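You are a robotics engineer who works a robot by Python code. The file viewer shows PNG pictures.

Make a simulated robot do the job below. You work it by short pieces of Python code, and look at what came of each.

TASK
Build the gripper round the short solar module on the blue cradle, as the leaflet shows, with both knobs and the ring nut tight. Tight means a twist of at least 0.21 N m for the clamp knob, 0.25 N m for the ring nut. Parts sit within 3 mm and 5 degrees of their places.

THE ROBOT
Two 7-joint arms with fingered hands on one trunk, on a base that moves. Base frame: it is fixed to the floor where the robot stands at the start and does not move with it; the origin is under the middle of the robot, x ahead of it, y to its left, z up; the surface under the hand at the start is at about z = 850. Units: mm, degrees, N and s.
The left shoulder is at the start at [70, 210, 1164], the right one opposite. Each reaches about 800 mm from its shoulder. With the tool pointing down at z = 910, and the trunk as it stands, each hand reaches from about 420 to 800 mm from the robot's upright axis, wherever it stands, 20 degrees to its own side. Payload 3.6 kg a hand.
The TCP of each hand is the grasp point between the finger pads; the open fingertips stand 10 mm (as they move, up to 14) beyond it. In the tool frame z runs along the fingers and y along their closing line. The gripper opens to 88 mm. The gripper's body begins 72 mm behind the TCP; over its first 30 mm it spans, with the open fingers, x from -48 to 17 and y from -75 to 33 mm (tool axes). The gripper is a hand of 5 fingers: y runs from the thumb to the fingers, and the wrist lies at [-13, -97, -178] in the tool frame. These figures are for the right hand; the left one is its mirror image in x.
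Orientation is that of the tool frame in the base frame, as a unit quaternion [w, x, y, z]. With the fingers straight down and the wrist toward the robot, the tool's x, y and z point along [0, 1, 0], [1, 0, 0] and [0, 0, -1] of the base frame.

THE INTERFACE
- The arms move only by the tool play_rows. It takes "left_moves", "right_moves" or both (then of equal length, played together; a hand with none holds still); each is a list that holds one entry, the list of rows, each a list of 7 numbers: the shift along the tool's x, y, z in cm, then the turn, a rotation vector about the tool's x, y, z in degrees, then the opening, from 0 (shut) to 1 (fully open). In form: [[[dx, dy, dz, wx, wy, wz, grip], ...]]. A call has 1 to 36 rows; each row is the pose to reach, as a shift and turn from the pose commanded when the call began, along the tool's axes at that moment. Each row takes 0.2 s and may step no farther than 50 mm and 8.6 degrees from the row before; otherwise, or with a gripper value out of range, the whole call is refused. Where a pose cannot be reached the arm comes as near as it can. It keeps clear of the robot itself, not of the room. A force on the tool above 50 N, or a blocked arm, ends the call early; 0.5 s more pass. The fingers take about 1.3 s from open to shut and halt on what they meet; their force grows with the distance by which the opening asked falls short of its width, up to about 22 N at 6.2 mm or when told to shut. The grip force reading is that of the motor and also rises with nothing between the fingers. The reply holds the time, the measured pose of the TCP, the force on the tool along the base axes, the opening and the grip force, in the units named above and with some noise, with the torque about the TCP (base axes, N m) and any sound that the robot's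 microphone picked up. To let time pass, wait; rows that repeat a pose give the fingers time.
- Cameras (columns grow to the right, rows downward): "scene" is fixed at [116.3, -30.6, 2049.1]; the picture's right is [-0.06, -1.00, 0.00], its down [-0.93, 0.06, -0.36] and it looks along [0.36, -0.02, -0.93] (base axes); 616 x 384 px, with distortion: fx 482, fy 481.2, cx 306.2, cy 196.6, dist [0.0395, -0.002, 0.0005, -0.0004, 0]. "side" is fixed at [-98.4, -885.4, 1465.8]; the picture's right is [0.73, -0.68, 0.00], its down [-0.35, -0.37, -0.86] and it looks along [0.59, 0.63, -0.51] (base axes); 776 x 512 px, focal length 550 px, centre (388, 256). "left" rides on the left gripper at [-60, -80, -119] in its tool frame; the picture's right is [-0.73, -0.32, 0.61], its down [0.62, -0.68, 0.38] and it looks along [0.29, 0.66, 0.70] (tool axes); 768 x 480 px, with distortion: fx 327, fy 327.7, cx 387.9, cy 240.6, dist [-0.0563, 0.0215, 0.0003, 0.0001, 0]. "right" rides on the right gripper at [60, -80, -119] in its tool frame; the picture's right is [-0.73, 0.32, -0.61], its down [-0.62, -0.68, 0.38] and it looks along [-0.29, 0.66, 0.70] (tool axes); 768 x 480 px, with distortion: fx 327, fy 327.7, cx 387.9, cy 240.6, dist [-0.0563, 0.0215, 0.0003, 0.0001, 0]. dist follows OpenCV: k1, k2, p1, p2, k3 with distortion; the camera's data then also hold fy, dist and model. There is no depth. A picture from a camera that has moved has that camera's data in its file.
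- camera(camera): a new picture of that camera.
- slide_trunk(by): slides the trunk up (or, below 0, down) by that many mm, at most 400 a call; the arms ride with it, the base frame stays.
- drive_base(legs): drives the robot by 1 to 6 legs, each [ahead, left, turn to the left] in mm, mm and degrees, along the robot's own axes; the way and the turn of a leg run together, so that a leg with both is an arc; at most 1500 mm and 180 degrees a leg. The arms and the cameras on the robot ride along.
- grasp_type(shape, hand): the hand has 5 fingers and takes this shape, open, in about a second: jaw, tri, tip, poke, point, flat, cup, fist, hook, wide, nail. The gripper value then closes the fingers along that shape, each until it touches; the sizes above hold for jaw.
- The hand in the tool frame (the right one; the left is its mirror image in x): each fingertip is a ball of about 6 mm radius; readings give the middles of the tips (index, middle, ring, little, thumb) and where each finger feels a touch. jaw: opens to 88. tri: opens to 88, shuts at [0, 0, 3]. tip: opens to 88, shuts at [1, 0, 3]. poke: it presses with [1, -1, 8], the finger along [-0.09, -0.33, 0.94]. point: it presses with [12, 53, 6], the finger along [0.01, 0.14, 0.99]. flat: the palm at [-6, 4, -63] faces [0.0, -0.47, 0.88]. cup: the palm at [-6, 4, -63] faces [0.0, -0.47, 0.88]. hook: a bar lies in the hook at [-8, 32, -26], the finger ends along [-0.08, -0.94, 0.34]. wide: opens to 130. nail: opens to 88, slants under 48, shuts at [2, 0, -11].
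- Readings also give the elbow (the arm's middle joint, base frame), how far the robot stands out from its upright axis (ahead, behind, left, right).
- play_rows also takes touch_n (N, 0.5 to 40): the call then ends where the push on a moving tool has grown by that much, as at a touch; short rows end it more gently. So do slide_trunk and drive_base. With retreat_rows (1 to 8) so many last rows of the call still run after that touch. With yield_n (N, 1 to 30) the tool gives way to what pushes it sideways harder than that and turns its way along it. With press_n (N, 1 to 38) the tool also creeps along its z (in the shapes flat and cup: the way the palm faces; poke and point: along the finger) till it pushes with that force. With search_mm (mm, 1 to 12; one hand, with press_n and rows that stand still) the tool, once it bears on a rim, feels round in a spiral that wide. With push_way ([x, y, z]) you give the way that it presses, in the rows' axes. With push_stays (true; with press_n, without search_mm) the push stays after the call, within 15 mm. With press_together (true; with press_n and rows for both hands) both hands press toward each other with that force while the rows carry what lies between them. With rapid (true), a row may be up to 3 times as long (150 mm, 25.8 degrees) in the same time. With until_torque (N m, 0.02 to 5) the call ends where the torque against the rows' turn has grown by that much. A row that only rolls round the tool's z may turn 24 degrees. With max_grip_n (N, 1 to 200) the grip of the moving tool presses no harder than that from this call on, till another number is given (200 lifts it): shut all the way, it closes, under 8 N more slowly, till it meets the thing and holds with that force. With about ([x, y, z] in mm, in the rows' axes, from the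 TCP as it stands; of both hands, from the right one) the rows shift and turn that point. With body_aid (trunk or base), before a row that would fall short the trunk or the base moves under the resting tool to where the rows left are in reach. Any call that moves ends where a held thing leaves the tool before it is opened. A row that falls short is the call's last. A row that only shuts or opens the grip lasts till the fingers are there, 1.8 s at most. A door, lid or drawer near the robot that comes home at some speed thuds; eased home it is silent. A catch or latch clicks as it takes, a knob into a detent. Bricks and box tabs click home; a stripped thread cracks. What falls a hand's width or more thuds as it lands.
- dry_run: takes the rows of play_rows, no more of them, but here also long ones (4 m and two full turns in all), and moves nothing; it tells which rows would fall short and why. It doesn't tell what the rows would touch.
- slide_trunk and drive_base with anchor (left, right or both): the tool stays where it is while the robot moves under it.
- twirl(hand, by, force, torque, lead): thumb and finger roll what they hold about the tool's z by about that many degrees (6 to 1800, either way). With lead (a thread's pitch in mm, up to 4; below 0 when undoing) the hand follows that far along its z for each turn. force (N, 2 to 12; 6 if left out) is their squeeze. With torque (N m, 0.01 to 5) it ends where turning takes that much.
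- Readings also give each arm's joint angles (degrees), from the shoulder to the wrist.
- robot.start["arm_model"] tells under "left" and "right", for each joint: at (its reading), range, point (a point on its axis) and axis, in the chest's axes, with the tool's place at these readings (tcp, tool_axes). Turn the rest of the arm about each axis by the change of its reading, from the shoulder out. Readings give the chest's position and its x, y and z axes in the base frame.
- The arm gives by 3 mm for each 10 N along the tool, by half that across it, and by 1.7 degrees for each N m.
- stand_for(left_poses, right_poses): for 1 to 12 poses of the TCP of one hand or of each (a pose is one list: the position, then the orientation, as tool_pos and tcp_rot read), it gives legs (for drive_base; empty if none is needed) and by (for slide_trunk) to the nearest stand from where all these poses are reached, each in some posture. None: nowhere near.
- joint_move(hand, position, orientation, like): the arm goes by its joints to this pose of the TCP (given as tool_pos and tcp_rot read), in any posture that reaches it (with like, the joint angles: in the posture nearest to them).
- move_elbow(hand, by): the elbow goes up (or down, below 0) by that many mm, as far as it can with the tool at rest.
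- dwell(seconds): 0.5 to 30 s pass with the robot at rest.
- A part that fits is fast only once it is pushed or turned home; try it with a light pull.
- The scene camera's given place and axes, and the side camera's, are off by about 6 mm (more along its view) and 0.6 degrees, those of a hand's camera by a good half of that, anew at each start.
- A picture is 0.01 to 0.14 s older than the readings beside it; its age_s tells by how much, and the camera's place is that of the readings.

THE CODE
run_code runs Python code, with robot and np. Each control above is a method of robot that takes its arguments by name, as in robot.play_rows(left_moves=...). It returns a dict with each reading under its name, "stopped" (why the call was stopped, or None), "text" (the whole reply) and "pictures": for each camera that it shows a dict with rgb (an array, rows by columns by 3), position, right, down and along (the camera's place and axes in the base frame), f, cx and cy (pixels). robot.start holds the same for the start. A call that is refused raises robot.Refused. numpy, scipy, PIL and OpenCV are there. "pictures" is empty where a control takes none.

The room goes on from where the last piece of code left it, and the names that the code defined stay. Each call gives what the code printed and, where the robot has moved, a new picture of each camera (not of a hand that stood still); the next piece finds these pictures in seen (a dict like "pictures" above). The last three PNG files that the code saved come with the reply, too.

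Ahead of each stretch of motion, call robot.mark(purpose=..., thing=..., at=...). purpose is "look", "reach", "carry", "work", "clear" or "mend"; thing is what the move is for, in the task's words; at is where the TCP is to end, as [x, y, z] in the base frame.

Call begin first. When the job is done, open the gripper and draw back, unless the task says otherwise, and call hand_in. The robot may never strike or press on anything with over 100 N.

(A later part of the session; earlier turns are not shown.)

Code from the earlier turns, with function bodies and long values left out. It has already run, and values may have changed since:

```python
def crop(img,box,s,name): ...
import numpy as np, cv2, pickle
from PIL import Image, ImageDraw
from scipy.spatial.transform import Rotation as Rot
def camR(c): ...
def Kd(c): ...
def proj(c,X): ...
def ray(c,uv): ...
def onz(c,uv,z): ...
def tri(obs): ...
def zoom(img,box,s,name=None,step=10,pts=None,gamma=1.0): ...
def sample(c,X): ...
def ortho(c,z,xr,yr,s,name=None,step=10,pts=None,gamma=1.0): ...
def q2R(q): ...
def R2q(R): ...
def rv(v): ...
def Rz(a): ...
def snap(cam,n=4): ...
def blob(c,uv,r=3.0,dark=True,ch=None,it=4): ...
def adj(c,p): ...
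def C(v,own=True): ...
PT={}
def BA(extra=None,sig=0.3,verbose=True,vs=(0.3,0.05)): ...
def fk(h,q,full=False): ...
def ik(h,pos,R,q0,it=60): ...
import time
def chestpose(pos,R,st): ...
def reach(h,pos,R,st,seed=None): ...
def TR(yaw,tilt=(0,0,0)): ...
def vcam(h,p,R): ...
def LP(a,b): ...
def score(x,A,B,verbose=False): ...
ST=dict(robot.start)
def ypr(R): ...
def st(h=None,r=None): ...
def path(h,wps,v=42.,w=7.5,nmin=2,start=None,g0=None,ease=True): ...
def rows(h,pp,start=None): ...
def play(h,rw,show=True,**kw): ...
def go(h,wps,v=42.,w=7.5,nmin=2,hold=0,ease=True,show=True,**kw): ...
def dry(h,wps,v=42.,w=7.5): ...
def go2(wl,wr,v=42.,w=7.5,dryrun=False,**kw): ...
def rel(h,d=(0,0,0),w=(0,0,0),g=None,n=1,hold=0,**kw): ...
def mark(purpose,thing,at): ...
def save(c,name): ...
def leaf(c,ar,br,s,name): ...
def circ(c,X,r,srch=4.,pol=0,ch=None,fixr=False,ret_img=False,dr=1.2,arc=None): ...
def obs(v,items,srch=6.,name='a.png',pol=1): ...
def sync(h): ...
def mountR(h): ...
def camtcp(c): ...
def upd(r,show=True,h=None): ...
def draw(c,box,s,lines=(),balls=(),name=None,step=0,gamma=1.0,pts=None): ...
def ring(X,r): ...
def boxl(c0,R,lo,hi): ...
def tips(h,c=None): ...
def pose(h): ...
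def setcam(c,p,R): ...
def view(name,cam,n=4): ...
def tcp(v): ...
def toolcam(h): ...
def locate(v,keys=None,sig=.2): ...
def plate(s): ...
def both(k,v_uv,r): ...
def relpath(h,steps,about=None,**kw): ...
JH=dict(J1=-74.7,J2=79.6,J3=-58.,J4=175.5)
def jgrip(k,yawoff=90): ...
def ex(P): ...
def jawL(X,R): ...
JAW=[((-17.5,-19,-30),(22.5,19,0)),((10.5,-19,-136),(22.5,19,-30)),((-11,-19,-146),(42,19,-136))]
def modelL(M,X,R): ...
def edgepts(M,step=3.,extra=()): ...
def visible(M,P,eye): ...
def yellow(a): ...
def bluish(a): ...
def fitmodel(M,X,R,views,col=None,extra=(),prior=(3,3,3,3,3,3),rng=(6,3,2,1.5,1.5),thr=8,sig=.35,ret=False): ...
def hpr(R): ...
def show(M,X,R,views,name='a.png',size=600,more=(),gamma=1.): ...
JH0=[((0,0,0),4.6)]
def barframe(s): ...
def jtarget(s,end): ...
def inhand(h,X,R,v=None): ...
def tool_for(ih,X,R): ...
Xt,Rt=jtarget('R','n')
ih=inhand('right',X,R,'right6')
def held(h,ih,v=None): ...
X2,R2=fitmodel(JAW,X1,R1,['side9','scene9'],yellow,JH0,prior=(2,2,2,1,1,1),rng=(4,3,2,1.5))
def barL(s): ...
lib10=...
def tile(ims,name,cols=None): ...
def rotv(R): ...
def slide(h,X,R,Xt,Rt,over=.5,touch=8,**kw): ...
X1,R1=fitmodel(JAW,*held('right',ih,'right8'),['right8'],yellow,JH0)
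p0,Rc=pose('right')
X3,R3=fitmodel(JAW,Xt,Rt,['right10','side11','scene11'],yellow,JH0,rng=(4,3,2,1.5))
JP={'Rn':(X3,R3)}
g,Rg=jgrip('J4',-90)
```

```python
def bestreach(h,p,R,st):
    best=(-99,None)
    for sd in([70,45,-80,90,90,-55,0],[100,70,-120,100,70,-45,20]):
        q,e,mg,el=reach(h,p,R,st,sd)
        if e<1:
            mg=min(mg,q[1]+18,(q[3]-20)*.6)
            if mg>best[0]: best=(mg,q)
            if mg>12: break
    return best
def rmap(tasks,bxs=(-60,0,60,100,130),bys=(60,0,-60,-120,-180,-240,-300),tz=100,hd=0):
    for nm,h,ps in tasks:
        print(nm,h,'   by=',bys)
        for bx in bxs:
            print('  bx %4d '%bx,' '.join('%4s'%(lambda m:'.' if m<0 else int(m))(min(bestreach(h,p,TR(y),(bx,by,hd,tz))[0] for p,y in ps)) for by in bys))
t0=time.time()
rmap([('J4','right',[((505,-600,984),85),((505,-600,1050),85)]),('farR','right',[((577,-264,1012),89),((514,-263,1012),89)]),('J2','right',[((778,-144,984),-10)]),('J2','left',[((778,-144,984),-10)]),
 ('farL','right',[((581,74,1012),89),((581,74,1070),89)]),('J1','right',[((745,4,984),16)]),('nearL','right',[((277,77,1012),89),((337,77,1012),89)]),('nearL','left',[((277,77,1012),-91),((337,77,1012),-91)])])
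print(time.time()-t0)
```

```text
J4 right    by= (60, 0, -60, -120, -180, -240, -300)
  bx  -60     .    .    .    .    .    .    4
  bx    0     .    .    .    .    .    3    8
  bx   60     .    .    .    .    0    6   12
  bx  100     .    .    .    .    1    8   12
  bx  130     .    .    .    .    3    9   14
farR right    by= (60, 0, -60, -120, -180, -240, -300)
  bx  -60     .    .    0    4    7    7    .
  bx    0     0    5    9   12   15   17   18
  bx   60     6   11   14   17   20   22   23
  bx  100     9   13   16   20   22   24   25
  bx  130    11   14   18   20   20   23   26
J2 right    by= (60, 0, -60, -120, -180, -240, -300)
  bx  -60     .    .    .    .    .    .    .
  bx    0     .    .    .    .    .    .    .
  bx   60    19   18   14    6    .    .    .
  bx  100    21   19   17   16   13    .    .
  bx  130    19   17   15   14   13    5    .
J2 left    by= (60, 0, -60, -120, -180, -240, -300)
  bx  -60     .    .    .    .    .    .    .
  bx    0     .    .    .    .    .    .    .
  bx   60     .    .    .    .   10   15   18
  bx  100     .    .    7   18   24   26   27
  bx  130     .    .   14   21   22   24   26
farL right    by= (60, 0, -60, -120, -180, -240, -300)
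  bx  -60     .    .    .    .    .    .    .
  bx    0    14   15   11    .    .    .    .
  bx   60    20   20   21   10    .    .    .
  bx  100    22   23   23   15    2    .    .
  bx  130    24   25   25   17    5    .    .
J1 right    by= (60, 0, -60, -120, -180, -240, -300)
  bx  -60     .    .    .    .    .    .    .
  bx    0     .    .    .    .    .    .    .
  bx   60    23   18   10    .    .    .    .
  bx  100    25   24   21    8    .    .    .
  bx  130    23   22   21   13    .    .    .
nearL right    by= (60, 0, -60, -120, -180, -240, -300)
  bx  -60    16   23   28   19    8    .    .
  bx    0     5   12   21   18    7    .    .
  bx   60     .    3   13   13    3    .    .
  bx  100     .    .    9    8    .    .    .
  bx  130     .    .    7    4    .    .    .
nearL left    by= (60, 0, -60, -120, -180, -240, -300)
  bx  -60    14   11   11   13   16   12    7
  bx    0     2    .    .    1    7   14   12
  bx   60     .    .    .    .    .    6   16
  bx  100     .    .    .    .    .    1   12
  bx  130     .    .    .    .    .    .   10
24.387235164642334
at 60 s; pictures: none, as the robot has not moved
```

```python
for st_ in[(100,-100,0,100),(100,-110,0,140),(110,-110,0,180)]:
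    print(st_)
    for t in(0,15,25,35):
        R=rv([0,-t,0])@TR(87)
        print(' tilt',t,[ (lambda b:(int(b[0]),None if b[1] is None else list(np.round(b[1]).astype(int))))(bestreach('right',p,R,st_)) for p in((505,-600,984),(505,-600,1050),(577,-264,1012),(514,-263,1012))])
    print([int(bestreach('right',p,TR(y),st_)[0]) for p,y in(((778,-144,984),-10),((778,-144,1060),-10),((745,4,984),16),((745,4,1060),16),((581,74,1012),89),((581,74,1080),89))])
```

```text
(100, -100, 0, 100)
 tilt 0 [(-99, None), (-99, None), (20, [np.int64(72), np.int64(56), np.int64(-80), np.int64(101), np.int64(107), np.int64(-61), np.int64(-50)]), (23, [np.int64(68), np.int64(64), np.int64(-78), np.int64(116), np.int64(102), np.int64(-58), np.int64(-43)])]
 tilt 15 [(12, [np.int64(64), np.int64(89), np.int64(-84), np.int64(78), np.int64(137), np.int64(-69), np.int64(-119)]), (4, [np.int64(57), np.int64(92), np.int64(-66), np.int64(82), np.int64(133), np.int64(-76), np.int64(-111)]), (29, [np.int64(65), np.int64(61), np.int64(-74), np.int64(112), np.int64(92), np.int64(-51), np.int64(-48)]), (17, [np.int64(61), np.int64(69), np.int64(-74), np.int64(127), np.int64(86), np.int64(-48), np.int64(-40)])]
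 tilt 25 [(18, [np.int64(58), np.int64(93), np.int64(-82), np.int64(83), np.int64(145), np.int64(-60), np.int64(-131)]), (13, [np.int64(69), np.int64(97), np.int64(-82), np.int64(87), np.int64(139), np.int64(-67), np.int64(-120)]), (25, [np.int64(61), np.int64(65), np.int64(-73), np.int64(119), np.int64(81), np.int64(-43), np.int64(-46)]), (11, [np.int64(57), np.int64(73), np.int64(-74), np.int64(132), np.int64(73), np.int64(-41), np.int64(-36)])]
 tilt 35 [(12, [np.int64(80), np.int64(97), np.int64(-106), np.int64(87), np.int64(151), np.int64(-53), np.int64(-143)]), (20, [np.int64(89), np.int64(102), np.int64(-101), np.int64(91), np.int64(141), np.int64(-61), np.int64(-129)]), (20, [np.int64(57), np.int64(68), np.int64(-73), np.int64(124), np.int64(67), np.int64(-35), np.int64(-41)]), (7, [np.int64(53), np.int64(76), np.int64(-74), np.int64(137), np.int64(55), np.int64(-34), np.int64(-30)])]
[16, 14, 12, 14, 19, 20]
(100, -110, 0, 140)
 tilt 0 [(2, [np.int64(61), np.int64(78), np.int64(-82), np.int64(67), np.int64(130), np.int64(-79), np.int64(-109)]), (-99, None), (22, [np.int64(66), np.int64(53), np.int64(-79), np.int64(99), np.int64(103), np.int64(-58), np.int64(-51)]), (26, [np.int64(62), np.int64(61), np.int64(-78), np.int64(114), np.int64(97), np.int64(-55), np.int64(-43)])]
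 tilt 15 [(16, [np.int64(35), np.int64(86), np.int64(-59), np.int64(77), np.int64(136), np.int64(-65), np.int64(-121)]), (10, [np.int64(52), np.int64(91), np.int64(-68), np.int64(83), np.int64(135), np.int64(-70), np.int64(-114)]), (33, [np.int64(59), np.int64(58), np.int64(-74), np.int64(110), np.int64(88), np.int64(-48), np.int64(-49)]), (19, [np.int64(55), np.int64(66), np.int64(-75), np.int64(124), np.int64(80), np.int64(-45), np.int64(-39)])]
 tilt 25 [(15, [np.int64(43), np.int64(91), np.int64(-73), np.int64(82), np.int64(148), np.int64(-55), np.int64(-136)]), (20, [np.int64(65), np.int64(96), np.int64(-85), np.int64(88), np.int64(141), np.int64(-61), np.int64(-125)]), (27, [np.int64(56), np.int64(62), np.int64(-74), np.int64(116), np.int64(76), np.int64(-40), np.int64(-45)]), (14, [np.int64(52), np.int64(69), np.int64(-75), np.int64(129), np.int64(65), np.int64(-38), np.int64(-34)])]
 tilt 35 [(5, [np.int64(73), np.int64(94), np.int64(-108), np.int64(85), np.int64(159), np.int64(-48), np.int64(-151)]), (18, [np.int64(86), np.int64(100), np.int64(-106), np.int64(91), np.int64(145), np.int64(-55), np.int64(-135)]), (23, [np.int64(52), np.int64(64), np.int64(-75), np.int64(121), np.int64(60), np.int64(-32), np.int64(-39)]), (10, [np.int64(47), np.int64(71), np.int64(-76), np.int64(133), np.int64(45), np.int64(-31), np.int64(-26)])]
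[18, 15, 8, 11, 16, 17]
(110, -110, 0, 180)
 tilt 0 [(5, [np.int64(51), np.int64(76), np.int64(-75), np.int64(65), np.int64(130), np.int64(-76), np.int64(-113)]), (1, [np.int64(66), np.int64(82), np.int64(-85), np.int64(72), np.int64(130), np.int64(-80), np.int64(-107)]), (25, [np.int64(59), np.int64(52), np.int64(-77), np.int64(98), np.int64(99), np.int64(-56), np.int64(-53)]), (29, [np.int64(55), np.int64(60), np.int64(-76), np.int64(113), np.int64(93), np.int64(-52), np.int64(-45)])]
 tilt 15 [(18, [np.int64(21), np.int64(82), np.int64(-49), np.int64(75), np.int64(136), np.int64(-62), np.int64(-125)]), (15, [np.int64(46), np.int64(90), np.int64(-69), np.int64(82), np.int64(138), np.int64(-65), np.int64(-120)]), (35, [np.int64(53), np.int64(58), np.int64(-74), np.int64(109), np.int64(84), np.int64(-44), np.int64(-50)]), (21, [np.int64(49), np.int64(65), np.int64(-75), np.int64(122), np.int64(75), np.int64(-41), np.int64(-40)])]
 tilt 25 [(12, [np.int64(22), np.int64(87), np.int64(-57), np.int64(79), np.int64(151), np.int64(-52), np.int64(-142)]), (18, [np.int64(61), np.int64(94), np.int64(-88), np.int64(86), np.int64(146), np.int64(-56), np.int64(-132)]), (29, [np.int64(50), np.int64(61), np.int64(-74), np.int64(114), np.int64(71), np.int64(-36), np.int64(-46)]), (16, [np.int64(45), np.int64(68), np.int64(-76), np.int64(127), np.int64(58), np.int64(-34), np.int64(-34)])]
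 tilt 35 [(-99, None), (12, [np.int64(84), np.int64(98), np.int64(-112), np.int64(89), np.int64(151), np.int64(-51), np.int64(-144)]), (25, [np.int64(47), np.int64(63), np.int64(-76), np.int64(119), np.int64(53), np.int64(-27), np.int64(-37)]), (13, [np.int64(41), np.int64(70), np.int64(-77), np.int64(130), np.int64(36), np.int64(-27), np.int64(-23)])]
[19, 16, 7, 12, 16, 18]
at 60 s; pictures: none, as the robot has not moved
```

```python
g,Rg=jgrip('J4',-90); Rg=Rz(JH['J4']-180)@rv([0,-22,0])@TR(90); g=PT['J4']+Rz(JH['J4'])@[7,0,-12]
mark('reach','jaw',g)
upd(robot.drive_base(legs=[[162,-30,0]]))
pg=g+[-12,0,62]
dry('right',[(pg+[0,20,30],Rg),(pg,Rg),(g,Rg)])
print(reach('right',pg,Rg,(100,-100,0,100),[65,70,-82,87,139,-62,-120]))
```

```text
t=62.3 stopped=None base=[106.5, -98.7, -0.1] chest z=1262.8
  left [ 517.13  282.01 1111.35] ypr [-60.2   -0.29   0.29] F [0.5, -0.6, 0.1] T [-0.02, 0.02, 0.04] w 44.2 g 0.0 q [ 81.  93. -77. 108. 119. -68. -50.]
  right [ 497.37 -332.18 1122.81] ypr [89.2  -0.09 -0.85] F [-0.3, 1.4, 0.6] T [0.02, -0.04, 0.0] w 64.6 g 0.2 q [-38. 110.  37. 119. 134. -58. -61.]
10 rows: every row is in reach
right fingertips at the last pose, as now bent (base frame): [[503.0, -562.0, 977.0], [516.0, -563.0, 983.0], [507.0, -606.0, 1034.0], [514.0, -608.0, 1042.0], [503.0, -639.0, 981.0]]
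(array([  70.82,   98.75,  -83.11,   89.52,  135.9 ,  -66.51, -115.65]), np.float64(2.0495186137532011e-13), np.float64(14.490061842213365), array([  52.41, -516.83,    9.87]))
at 62 s; pictures: scene, right, left, side
```

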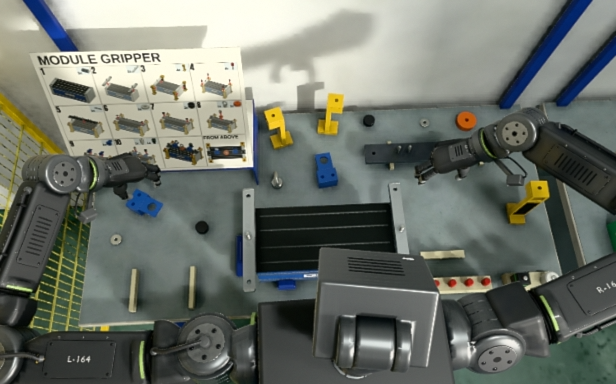

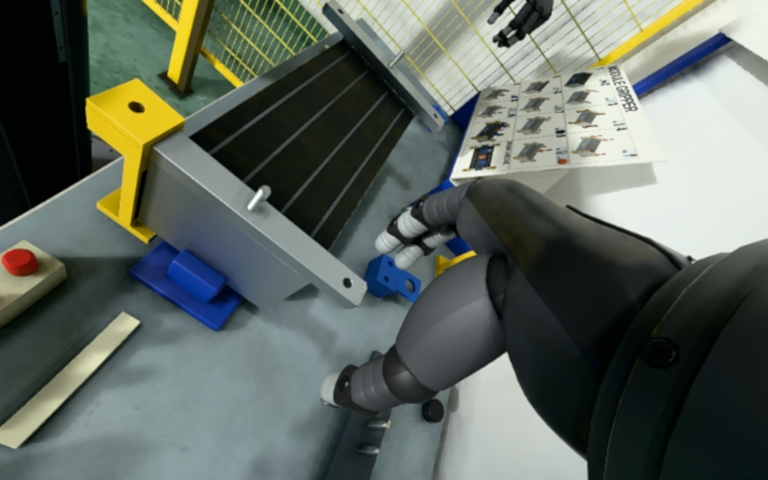

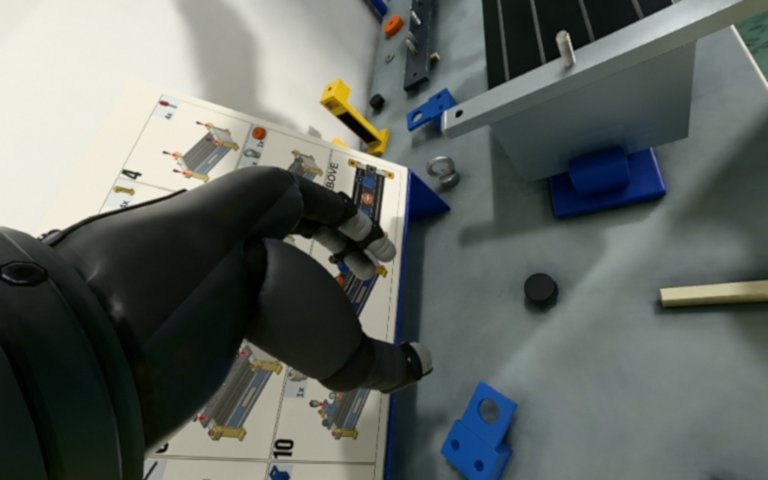

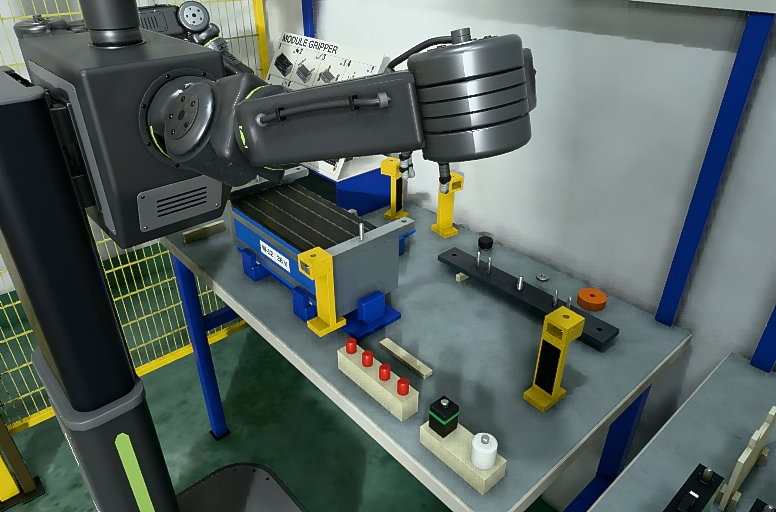

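```python
view('right11','right',4);view('left14','left',4)
def stand(): 
    c=ST['chest position']; return (c[0],c[1],ST['robot x, y, heading'][2],c[2]-1164)
def simj(h,q1,n=11):
    q0=np.array(ST[h+'_joint angles']); s=stand()
    for t in np.linspace(0,1,n):
        T,R,pts,_=fk(h,q0+(np.array(q1)-q0)*t,True); W=lambda p:Rz(s[2])@p+[s[0],s[1],1164+s[3]]
        print(np.round(W(T)),ypr(Rz(s[2])@R).round(),'elbow',np.round(W(pts[3])))
pg=g+[-14,0,80]
q1=reach('right',pg,Rg,stand(),[60,90,-70,87,139,-62,-120])[0];print(q1)
simj('right',q1)
```

```text
[  70.16  100.87  -79.81   91.49  135.61  -68.51 -113.75]
[ 496. -332. 1123.] [89. -0. -1.] elbow [ 265. -593. 1344.]
[ 506. -370. 1125.] [88.  2. -4.] elbow [ 247. -596. 1350.]
[ 512. -407. 1127.] [86.  3. -6.] elbow [ 229. -600. 1352.]
[ 515. -443. 1127.] [85.  4. -9.] elbow [ 211. -603. 1351.]
[ 514. -477. 1126.] [ 83.   4. -11.] elbow [ 195. -606. 1346.]
[ 511. -508. 1122.] [ 83.   4. -13.] elbow [ 180. -608. 1338.]
[ 506. -535. 1114.] [ 82.   3. -15.] elbow [ 168. -611. 1328.]
[ 501. -557. 1105.] [ 82.   2. -17.] elbow [ 159. -613. 1317.]
[ 496. -576. 1092.] [ 83.   2. -19.] elbow [ 152. -614. 1304.]
[ 492. -590. 1078.] [ 84.   1. -20.] elbow [ 149. -615. 1291.]
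[ 490. -600. 1064.] [ 85.   0. -22.] elbow [ 148. -616. 1278.]
at 62 s; pictures: none, as the robot has not moved
```

```python
upd(robot.joint_move(hand='right',position=[float(a) for a in pg],orientation=R2q(Rg),like=[float(a) for a in q1]),True,'right')
view('right12','right',3)
X,R=fitmodel(JAW,PT['J4'],Rz(JH['J4']),['right12'],yellow,JH0,prior=(3,3,.4,.3,.3,2)); print(PT['J4'],JH['J4'])
show(JAW,X,R,['right12'])
if np.linalg.norm(X-PT['J4'])<3:
    g=(X+PT['J4'])/2+Rz(JH['J4'])@[7,0,-12]
    dry('right',[(g+[-4,0,28],Rg,.64),(g,Rg,.58)],v=25)
    go('right',[(g+[-4,0,28],Rg,.64),(g,Rg,.58)],v=25,hold=1)
    view('right13','right',3)
    X,R=fitmodel(JAW,PT['J4'],Rz(JH['J4']),['right13'],yellow,JH0,prior=(3,3,1,.3,.3,2)); print(inhand('right',X,R,'right13'))
```

```text
t=65.5 stopped=None base=[106.5, -98.7, -0.1] chest z=1263.8
  right [ 489.98 -600.41 1063.54] ypr [ 85.3    0.1  -22.02] F [-0.3, 0.5, 0.8] T [0.01, -0.01, 0.01] w 64.4 g 0.0 q [  68.  101.  -78.   92.  136.  -68. -114.]
fit [ 512.03 -600.37  995.43] rot [175.58   0.12   0.1 ] sd [0.25 0.15 0.29 0.07 0.1  0.21] [(254, 0.28)]
[ 511.08 -600.81  995.52] 175.13363068139313
5 rows: every row is in reach
right fingertips at the last pose, as now bent (base frame): [[502.0, -561.0, 978.0], [516.0, -562.0, 983.0], [506.0, -606.0, 1035.0], [513.0, -608.0, 1043.0], [502.0, -639.0, 981.0]]
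t=67.0 stopped=None base=[106.5, -98.7, -0.1] chest z=1263.8
  right [ 504.5  -600.37  982.46] ypr [ 84.9   -0.03 -21.84] F [0.4, 0.0, -0.7] T [0.0, 0.01, 0.0] w 53.1 g 0.0 q [  63.   95.  -86.   86.  141.  -59. -124.]
   * right joints allow a turn about the tool's z of [100.0, -40.0]
fit [ 512.37 -600.02  995.99] rot [175.39   0.07   0.41] sd [0.35 0.3  0.29 0.1  0.12 0.21] [(204, 0.28)]
(array([-12.28,   1.05,  -9.65]), array([[ 0.93, -0.01, -0.38],
       [-0.01, -1.  , -0.  ],
       [-0.38,  0.  , -0.93]]))
at 67 s; pictures: scene, right, side, a.png
```

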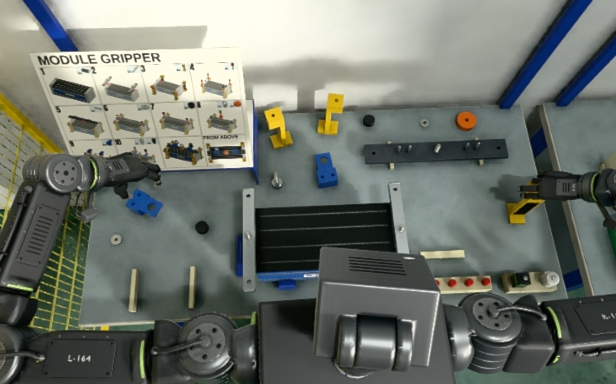

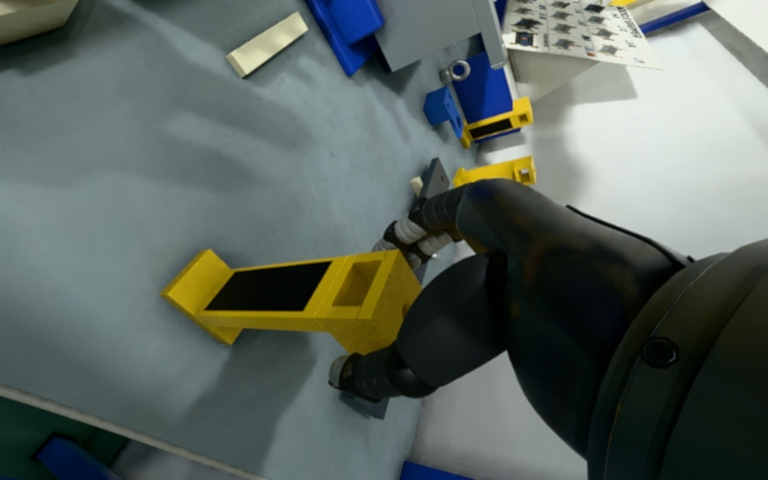

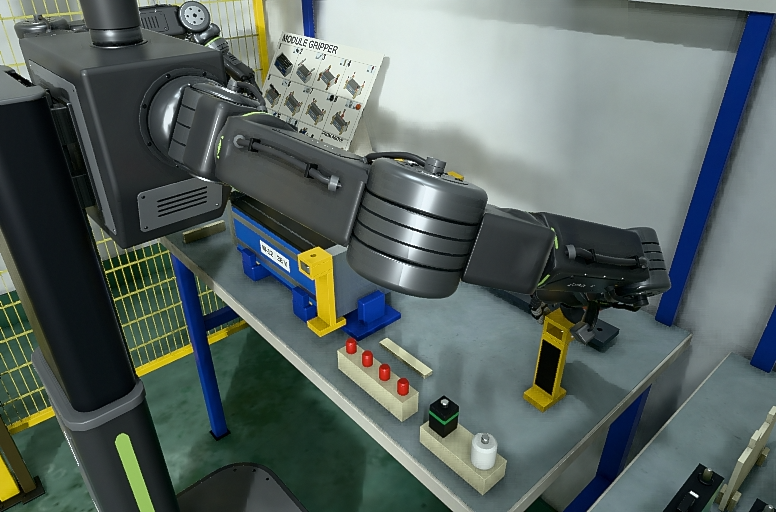

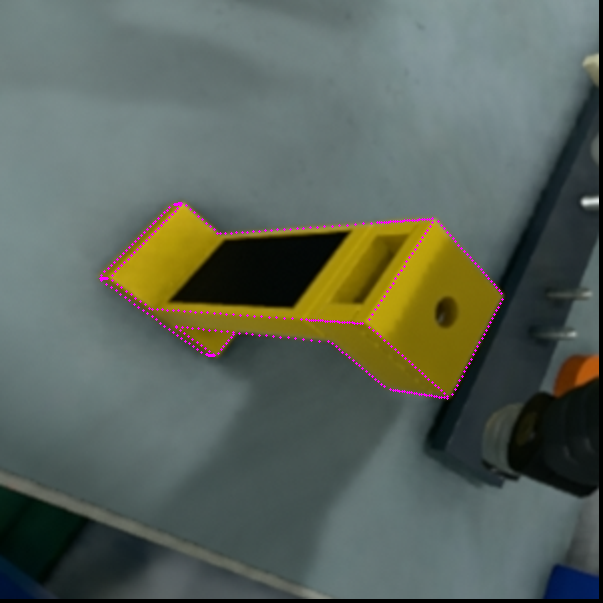

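```python
rel('right',g=0.0)
view('right14','right',3)
X,R=fitmodel(JAW,X,R,['right14'],yellow,JH0,prior=(3,3,1,.5,.5,2)); ih=inhand('right',X,R,'right14'); print(ih)
locate_ok=obs('right11',dict(BRf=4.7),srch=4,name=None)
Xt,Rt=jtarget('R','f'); pre,Rp=tool_for(ih,Xt+Rt@[-55,0,0],Rt); print(pre,ypr(Rp))
p0,Rc=pose('right')
wp=[(p0+[0,0,35],None),(p0+[40,90,55],None),(pre+[6,-70,20],Rp),(pre,Rp)]
r=dry('right',wp+[(pre+Rt@[55,0,0],Rp)],v=35,w=7)
if 'every row' in r['text']:
    mark('carry','jaw',pre+Rt@[55,0,0])
    go('right',wp,v=35,w=7,hold=1)
    view('right15','right',4);view('side15','side',4);view('scene15','scene',4)
```

```text
t=68.9 stopped=None base=[106.5, -98.7, -0.1] chest z=1263.8
  right [ 504.8  -600.31  982.54] ypr [ 84.82  -0.05 -21.88] F [-0.5, 0.9, 0.0] T [0.03, 0.01, -0.05] w 26.9 g 22.0 q [  63.   95.  -86.   86.  141.  -59. -124.]
   * right_mean force [0.33, 0.34, 0.25]
   * right_touch [[7.5, 16.9, 4.3], [-7.3, 17.0, 2.6], None, None, [-0.5, -20.5, 3.4]]
   * right joints allow a turn about the tool's z of [100.0, -40.0]
fit [ 512.54 -602.59  995.87] rot [175.     0.81   0.49] sd [0.38 0.3  0.32 0.1  0.13 0.23] [(200, 0.29)]
(array([-12.3 ,  -1.57,  -9.42]), array([[ 0.92,  0.  , -0.38],
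       [-0.  , -1.  , -0.01],
       [-0.38,  0.01, -0.92]]))
right11 BRf [ 520.37 -262.5  1015.29] d [-0.21  0.53  0.  ] r 4.37 rms 0.18
[ 567.83 -262.69 1008.87] [ 88.64   0.73 -22.45]
15 rows: every row is in reach
right fingertips at the last pose, as now bent (base frame): [[506.0, -241.0, 1003.0], [520.0, -241.0, 1010.0], [511.0, -266.0, 1065.0], [517.0, -266.0, 1074.0], [512.0, -285.0, 1007.0]]
t=72.1 stopped=None base=[106.5, -98.7, -0.1] chest z=1264.3
  right [ 568.9  -260.6  1012.27] ypr [ 88.69   0.87 -22.42] F [0.1, -0.5, -2.4] T [0.03, 0.0, -0.03] w 26.3 g 21.9 q [ 69.  65. -82. 121.  82. -44. -43.]
   * right_touch [[8.7, 16.9, 3.9], [-5.9, 17.4, 3.5], None, None, [0.6, -21.2, 2.7]]
   * right joints allow a turn about the tool's z of [80.0, -210.0]
at 72 s; pictures: scene, right, side
```

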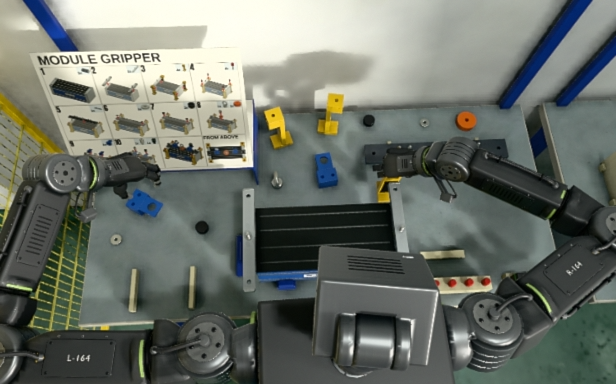

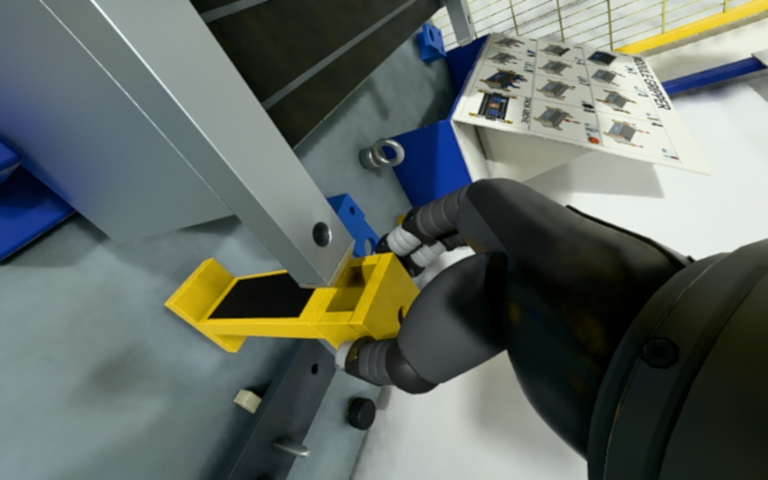

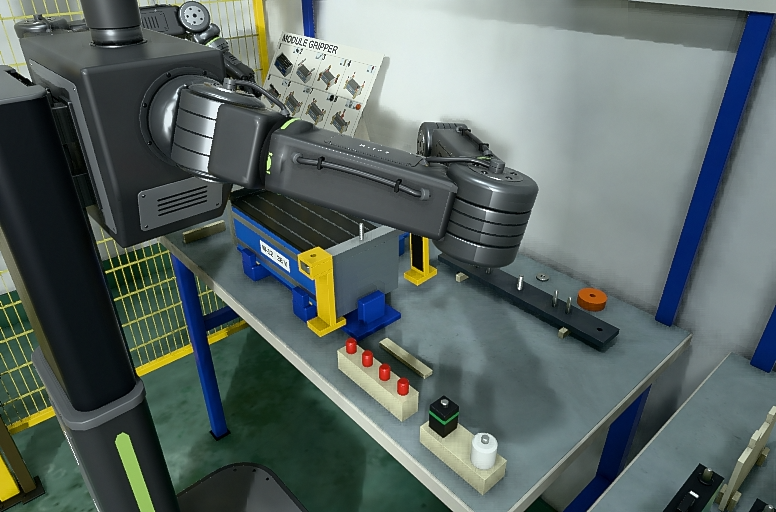

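```python
BAR=[((-112,-12,-16),(112,12,0))]; BARH=[((-98,0,0),4.65),((98,0,0),4.65)]
def barpose(s):
    a,b,y=barframe(s); return (a+b)/2,Rz(y)
X1,R1=fitmodel(JAW,*held('right',ih,'right15'),['right15'],yellow,JH0)
Xb,Rb=fitmodel(BAR,*barpose('R'),['right15'],None,BARH,prior=(1.5,1.5,1,.1,.1,.3),rng=(8,4,2,1.5))
print('bar was',barpose('R')[0],hpr(barpose('R')[1]),'far hole now',Xb+Rb@[98,0,0],PT['BRf'],circ(C('right15'),PT['BRf'],4.65,4,1))
print('target',Xt+Rt@[-55,0,0],hpr(Rt))
tile([draw(C('right15'),(140,100,440,380),4,modelL(BAR,Xb,Rb)+modelL(JAW,X1,R1)+[ring(Xb+Rb@[98,0,0],4.65)]+boxl(X1,R1,(22.4,-13,-24),(22.5,13,-6))),draw(C('side15'),(380,210,460,300),7,modelL(JAW,X1,R1))],'a.png')
```

```text
fit [ 574.09 -263.57 1026.39] rot [179.42  -0.17  -2.46] sd [0.34 0.31 0.32 0.1  0.12 0.26] [(141, 0.33)]
fit [ 423.15 -261.9  1016.08] rot [-0.9   0.01 -0.05] sd [0.27 0.28 0.38 0.1  0.1  0.13] [(62, 0.22)]
bar was [ 422.54 -260.76 1015.29] [-1.32  0.    0.  ] far hole now [ 521.13 -263.44 1016.17] [ 520.58 -263.02 1015.29] (array([ 521.61, -262.78, 1015.29]), np.float64(4.601858039725784), np.float64(0.15250850836408317), array([320.96, 234.05]))
target [ 575.57 -264.29 1022.29] [178.68   0.     0.  ]
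at 72 s; pictures: a.png
```

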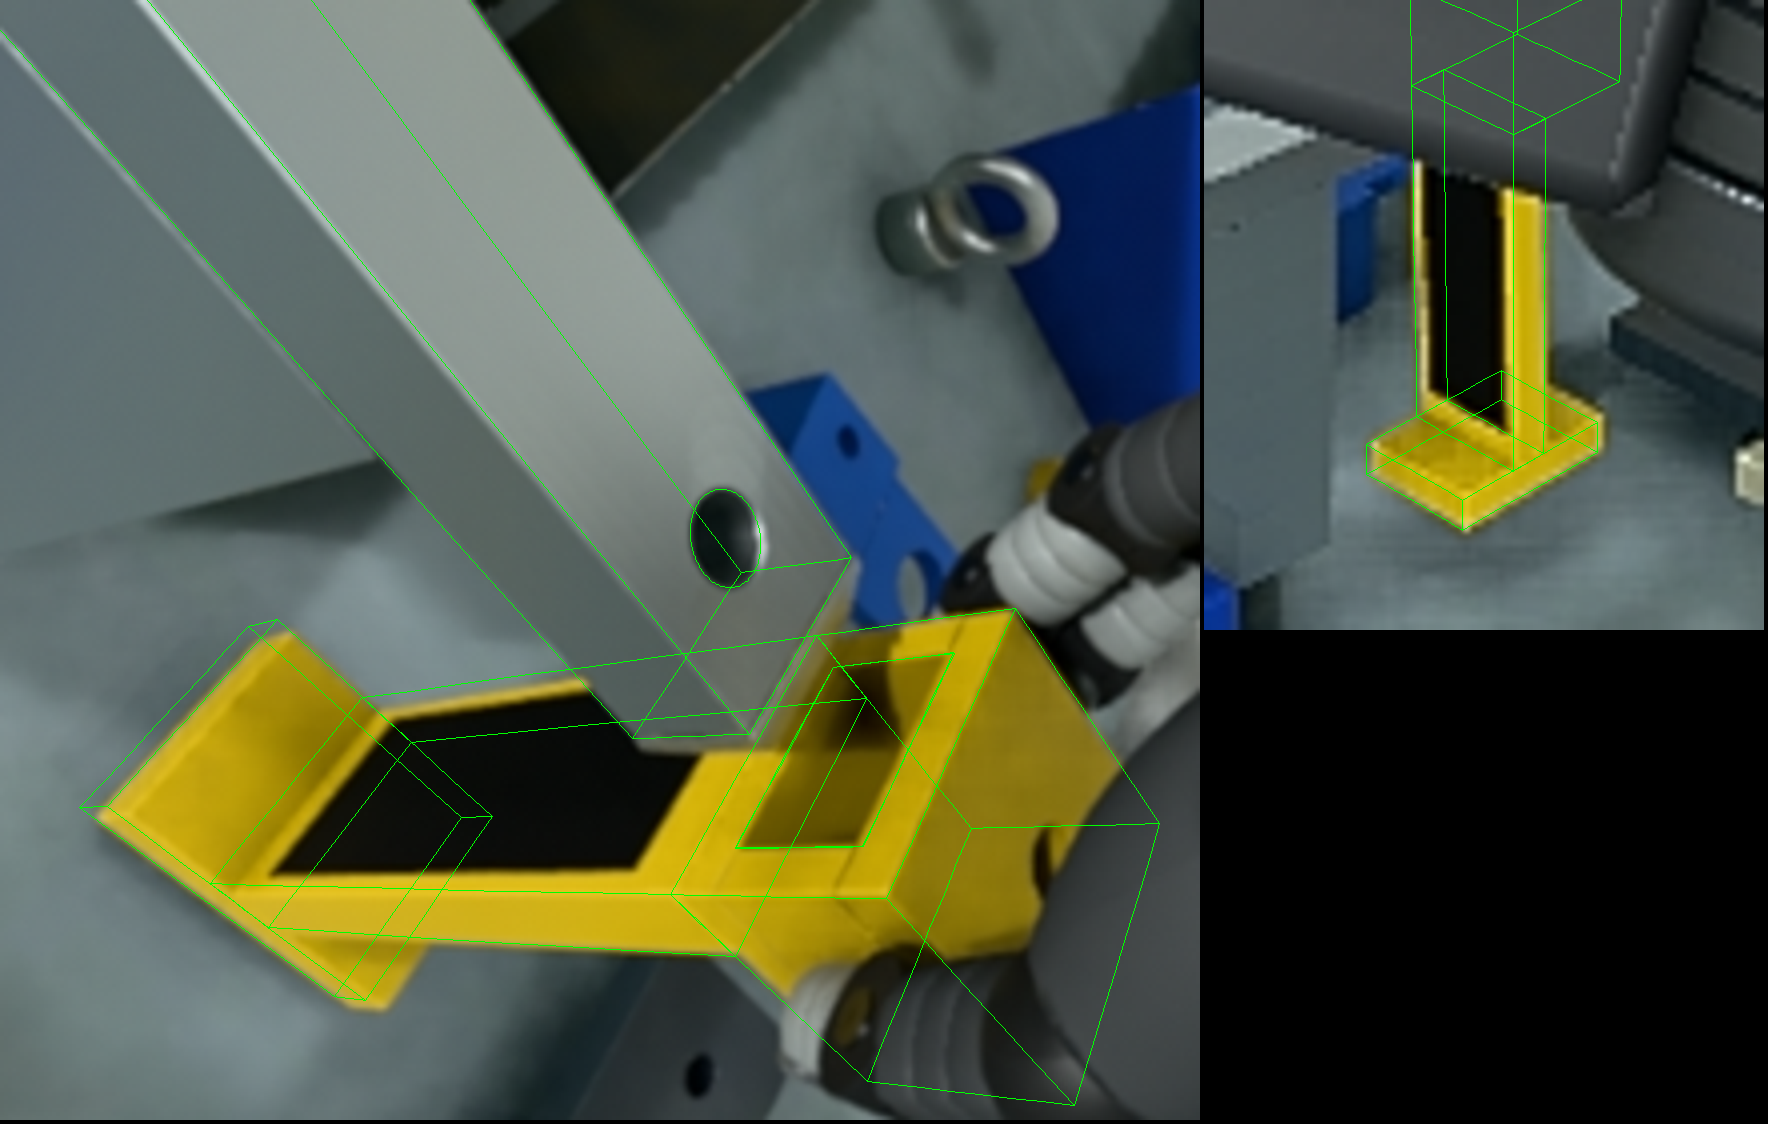

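```python
X2,R2=fitmodel(JAW,X1,rv([0,-2,0])@R1,['right15'],yellow,JH0,prior=(3,3,3,5,5,3),rng=(10,7,5,3,2,1.5))
X3,R3=fitmodel(JAW,X2,R2,['right15','side15','scene15'],yellow,JH0,prior=(3,3,3,5,5,3),rng=(5,3,2,1.5))
tile([draw(C('right15'),(140,200,440,380),4,modelL(JAW,X2,R2)+boxl(X2,R2,(22.4,-13,-24),(22.5,13,-6))),draw(C('side15'),(380,210,460,300),7,modelL(JAW,X2,R2))],'a.png')
```

```text
fit [ 575.06 -262.67 1025.75] rot [179.11  -0.45  -3.33] sd [0.32 0.27 0.29 0.09 0.1  0.24] [(191, 0.39)]
fit [ 574.62 -263.06 1026.15] rot [179.01  -0.34  -3.42] sd [0.23 0.21 0.21 0.07 0.08 0.22] [(187, 0.41), (117, 0.44), (104, 0.4)]
at 72 s; pictures: a.png
```

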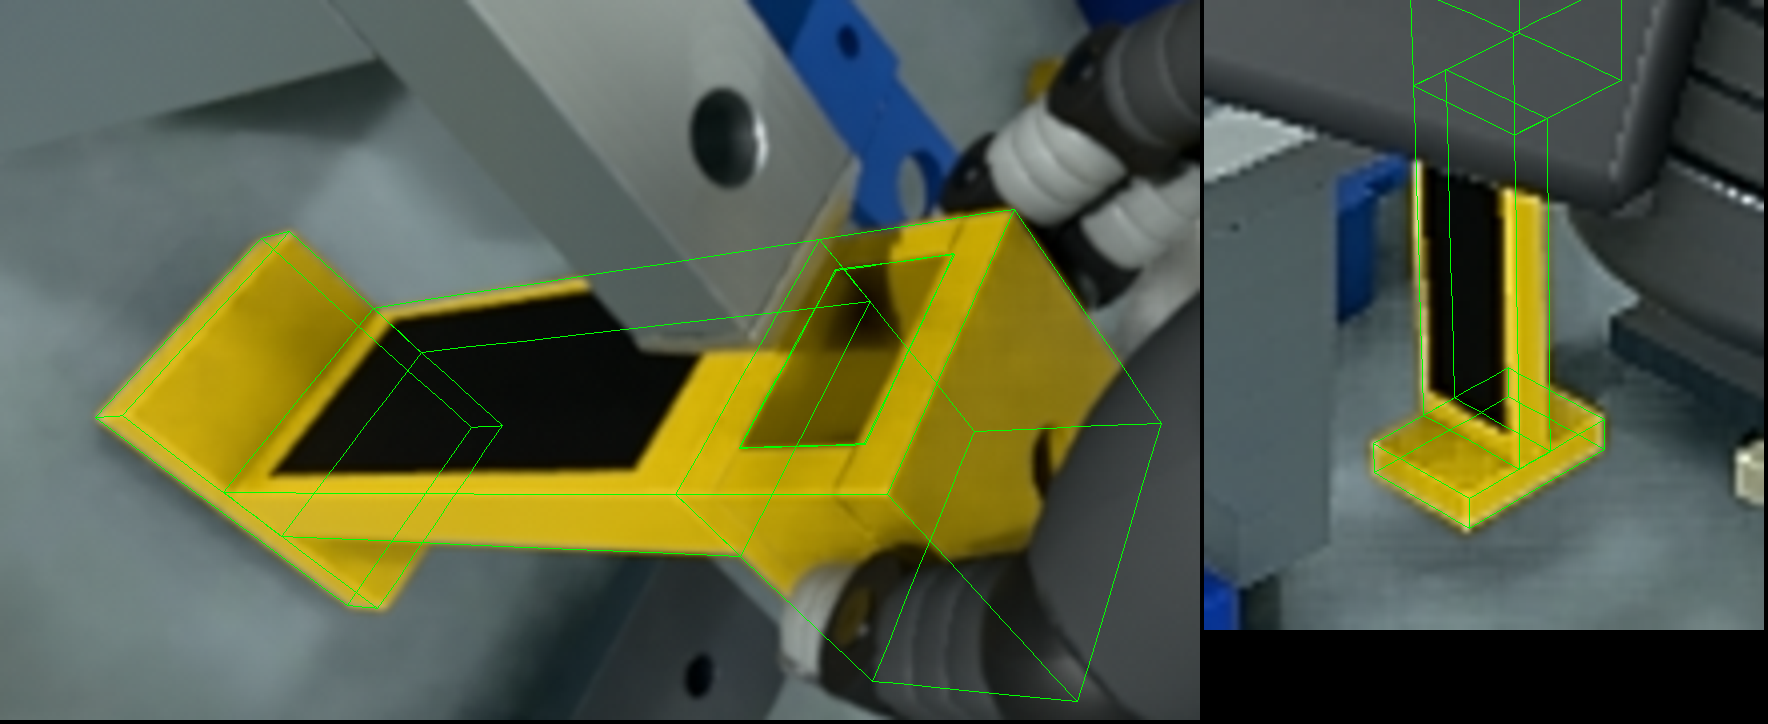

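```python
Xt2=np.array([521.2,-263.2,1022.8]); Rt2=Rz(179.0)
ih=inhand('right',X2,R2,'right15')
mark('work','jaw',tool_for(ih,Xt2,Rt2)[0])
slide('right',X2,R2,Xt2,Rt2,over=.3)
view('right16','right',4);view('side16','side',4);view('scene16','scene',4)
X1,R1=fitmodel(JAW,*held('right',ih,'right16'),['right16'],yellow,JH0,rng=(8,5,3,2,1.5))
X3,R3=fitmodel(JAW,X1,R1,['right16','side16'],yellow,JH0,rng=(4,3,2,1.5)); print(Xt)
tile([draw(C('right16'),(140,150,440,400),4,modelL(JAW,X1,R1)),draw(C('side16'),(360,210,460,300),7,modelL(JAW,Xt,Rt))],'a.png')
```

```text
slide 53.843339522834164 [-0.03 -1.47 -2.95] [ 0.45  3.33 -0.11]
t=75.0 stopped=None base=[106.5, -98.7, -0.1] chest z=1264.6
  right [ 513.39 -261.7  1008.71] ypr [ 88.55   0.14 -19.31] F [3.7, 2.7, 0.7] T [0.03, -0.02, -0.05] w 26.3 g 22.0 q [ 66.  72. -82. 131.  80. -43. -38.]
   * right_touch [[6.5, 17.2, 4.5], [-6.9, 16.7, 3.1], None, None, [-0.3, -20.7, 2.7]]
   * right joints allow a turn about the tool's z of [40.0, -210.0]
fit [ 521.31 -263.3  1021.93] rot [178.67  -0.18   0.56] sd [0.34 0.29 0.33 0.1  0.13 0.28] [(146, 0.24)]
fit [ 520.98 -263.57 1022.24] rot [178.44  -0.12   0.47] sd [0.33 0.29 0.31 0.1  0.13 0.27] [(144, 0.26), (100, 0.55)]
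[ 520.58 -263.02 1022.29]
at 75 s; pictures: scene, right, side, a.png
```

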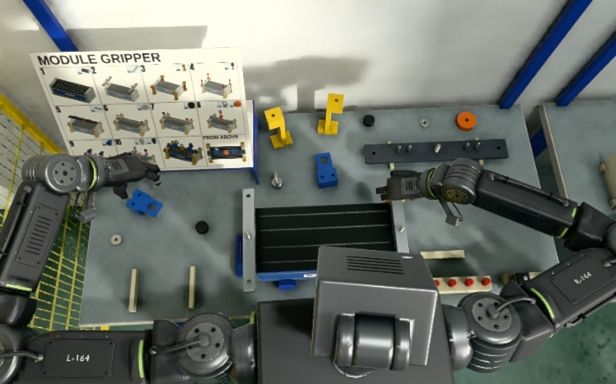

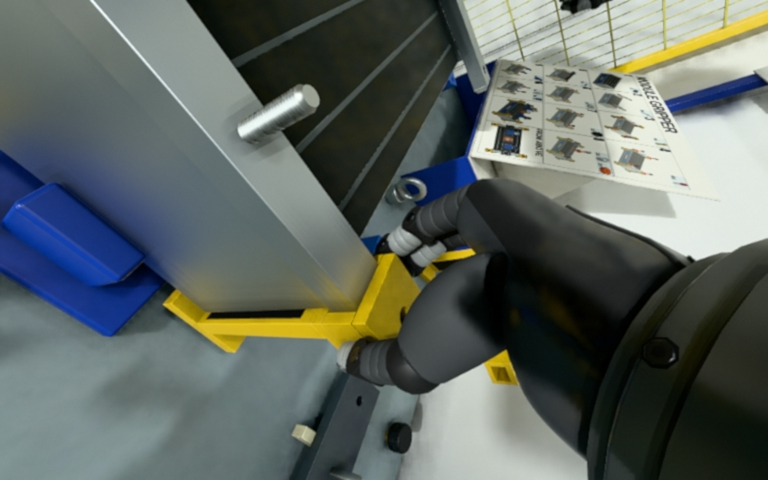

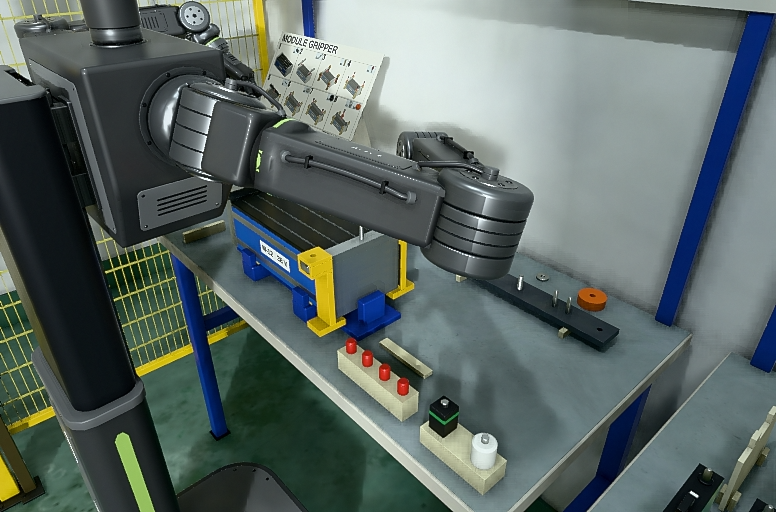

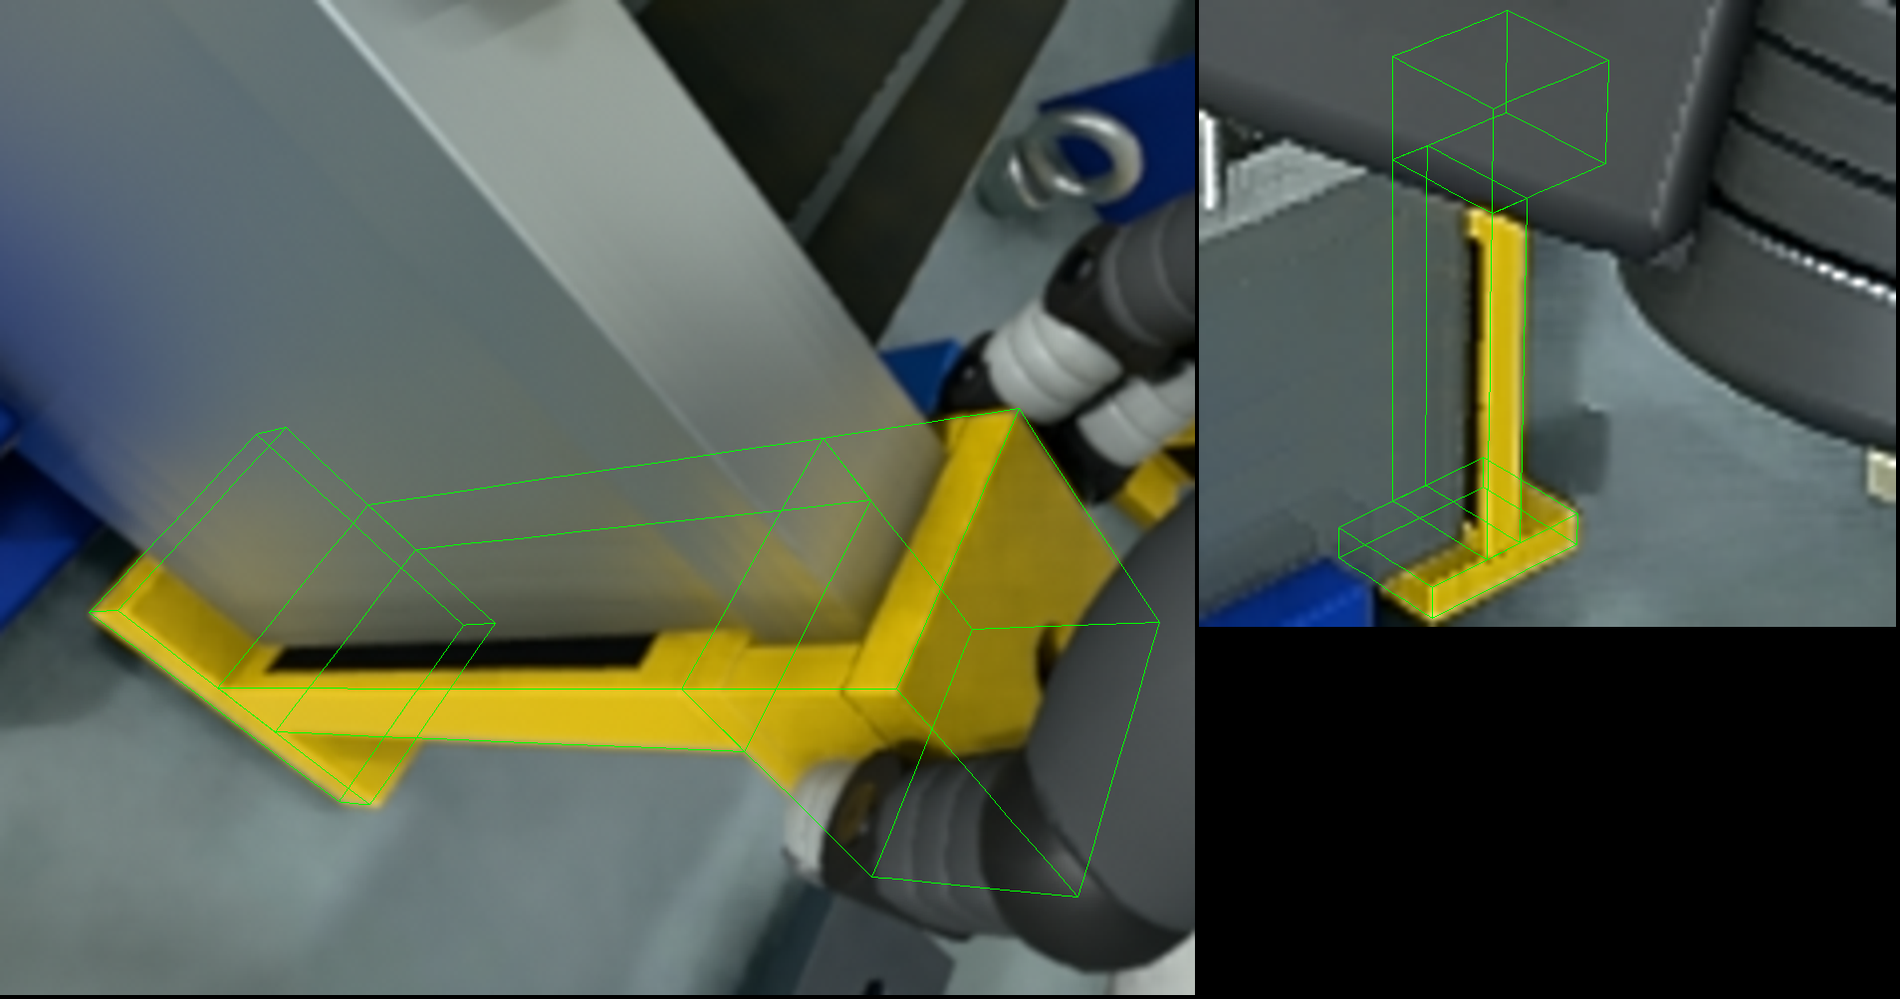

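```python
def jgrip(k,yawoff=90,X=None): 
    return (PT[k] if X is None else X)+Rz(JH[k])@[9,0,-12],TR(JH[k]+yawoff)
p0,Rc=pose('right')
mark('clear','jaw',p0+[-10,0,55])
relpath('right',[([0,0,0],[0,0,0],.45),([.4,.3,0],[0,0,0],.62)],show=False)
g,Rg=jgrip('J2',-90)
wp=[(p0+[-10,0,45],None,.64),(p0+[50,20,80],rv([0,-12,0])@TR(68)),(g+[-60,-20,90],TR(10)),(g+[-2,0,52],Rg,.6)]
r=dry('right',wp+[(g,Rg)])
if 'every row' in r['text']:
    mark('reach','jaw',g)
    go('right',wp,hold=1)
    view('right17','right',4);view('side17','side',4);view('scene17','scene',4)
    X,R=fitmodel(JAW,PT['J2'],Rz(JH['J2']),['right17'],yellow,JH0,prior=(3,3,.4,.3,.3,2)); print(PT['J2'],JH['J2'])
    JP['Rf']=fitmodel(JAW,Xt,Rt,['side17','scene17'],yellow,JH0,rng=(4,3,2,1.5))
    print(onz(C('scene2'),np.array([[300,111.3],[350,109.6],[420,108]]),850))
    show(JAW,X,R,['right17'])
```

```text
18 rows: every row is in reach
right fingertips at the last pose, as now bent (base frame): [[812.0, -140.0, 978.0], [810.0, -154.0, 978.0], [769.0, -161.0, 1029.0], [767.0, -171.0, 1034.0], [745.0, -137.0, 979.0]]
t=82.1 stopped=None base=[106.5, -98.7, -0.1] chest z=1265.2
  right [ 779.58 -139.65 1035.93] ypr [-10.1    0.23  -0.03] F [0.0, -0.2, 0.1] T [0.01, 0.0, -0.03] w 54.3 g 0.0 q [ 82.  13. -87.  66.  49. -73.  68.]
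   * right joints allow a turn about the tool's z of [40.0, -80.0]
fit [ 776.57 -152.82  995.46] rot [79.71  0.22 -0.15] sd [0.16 0.17 0.32 0.08 0.07 0.17] [(230, 0.26)]
[ 777.23 -150.37  995.58] 80.10825164781942
fit [ 518.67 -264.43 1022.63] rot [177.15   0.1   -0.31] sd [0.29 0.23 0.24 0.27 0.27 0.67] [(197, 0.27), (109, 0.32)]
[[ 838.17  -62.27  850.  ]
 [ 834.79 -204.28  850.  ]
 [ 827.16 -402.96  850.  ]]
at 82 s; pictures: scene, right, side, a.png
```

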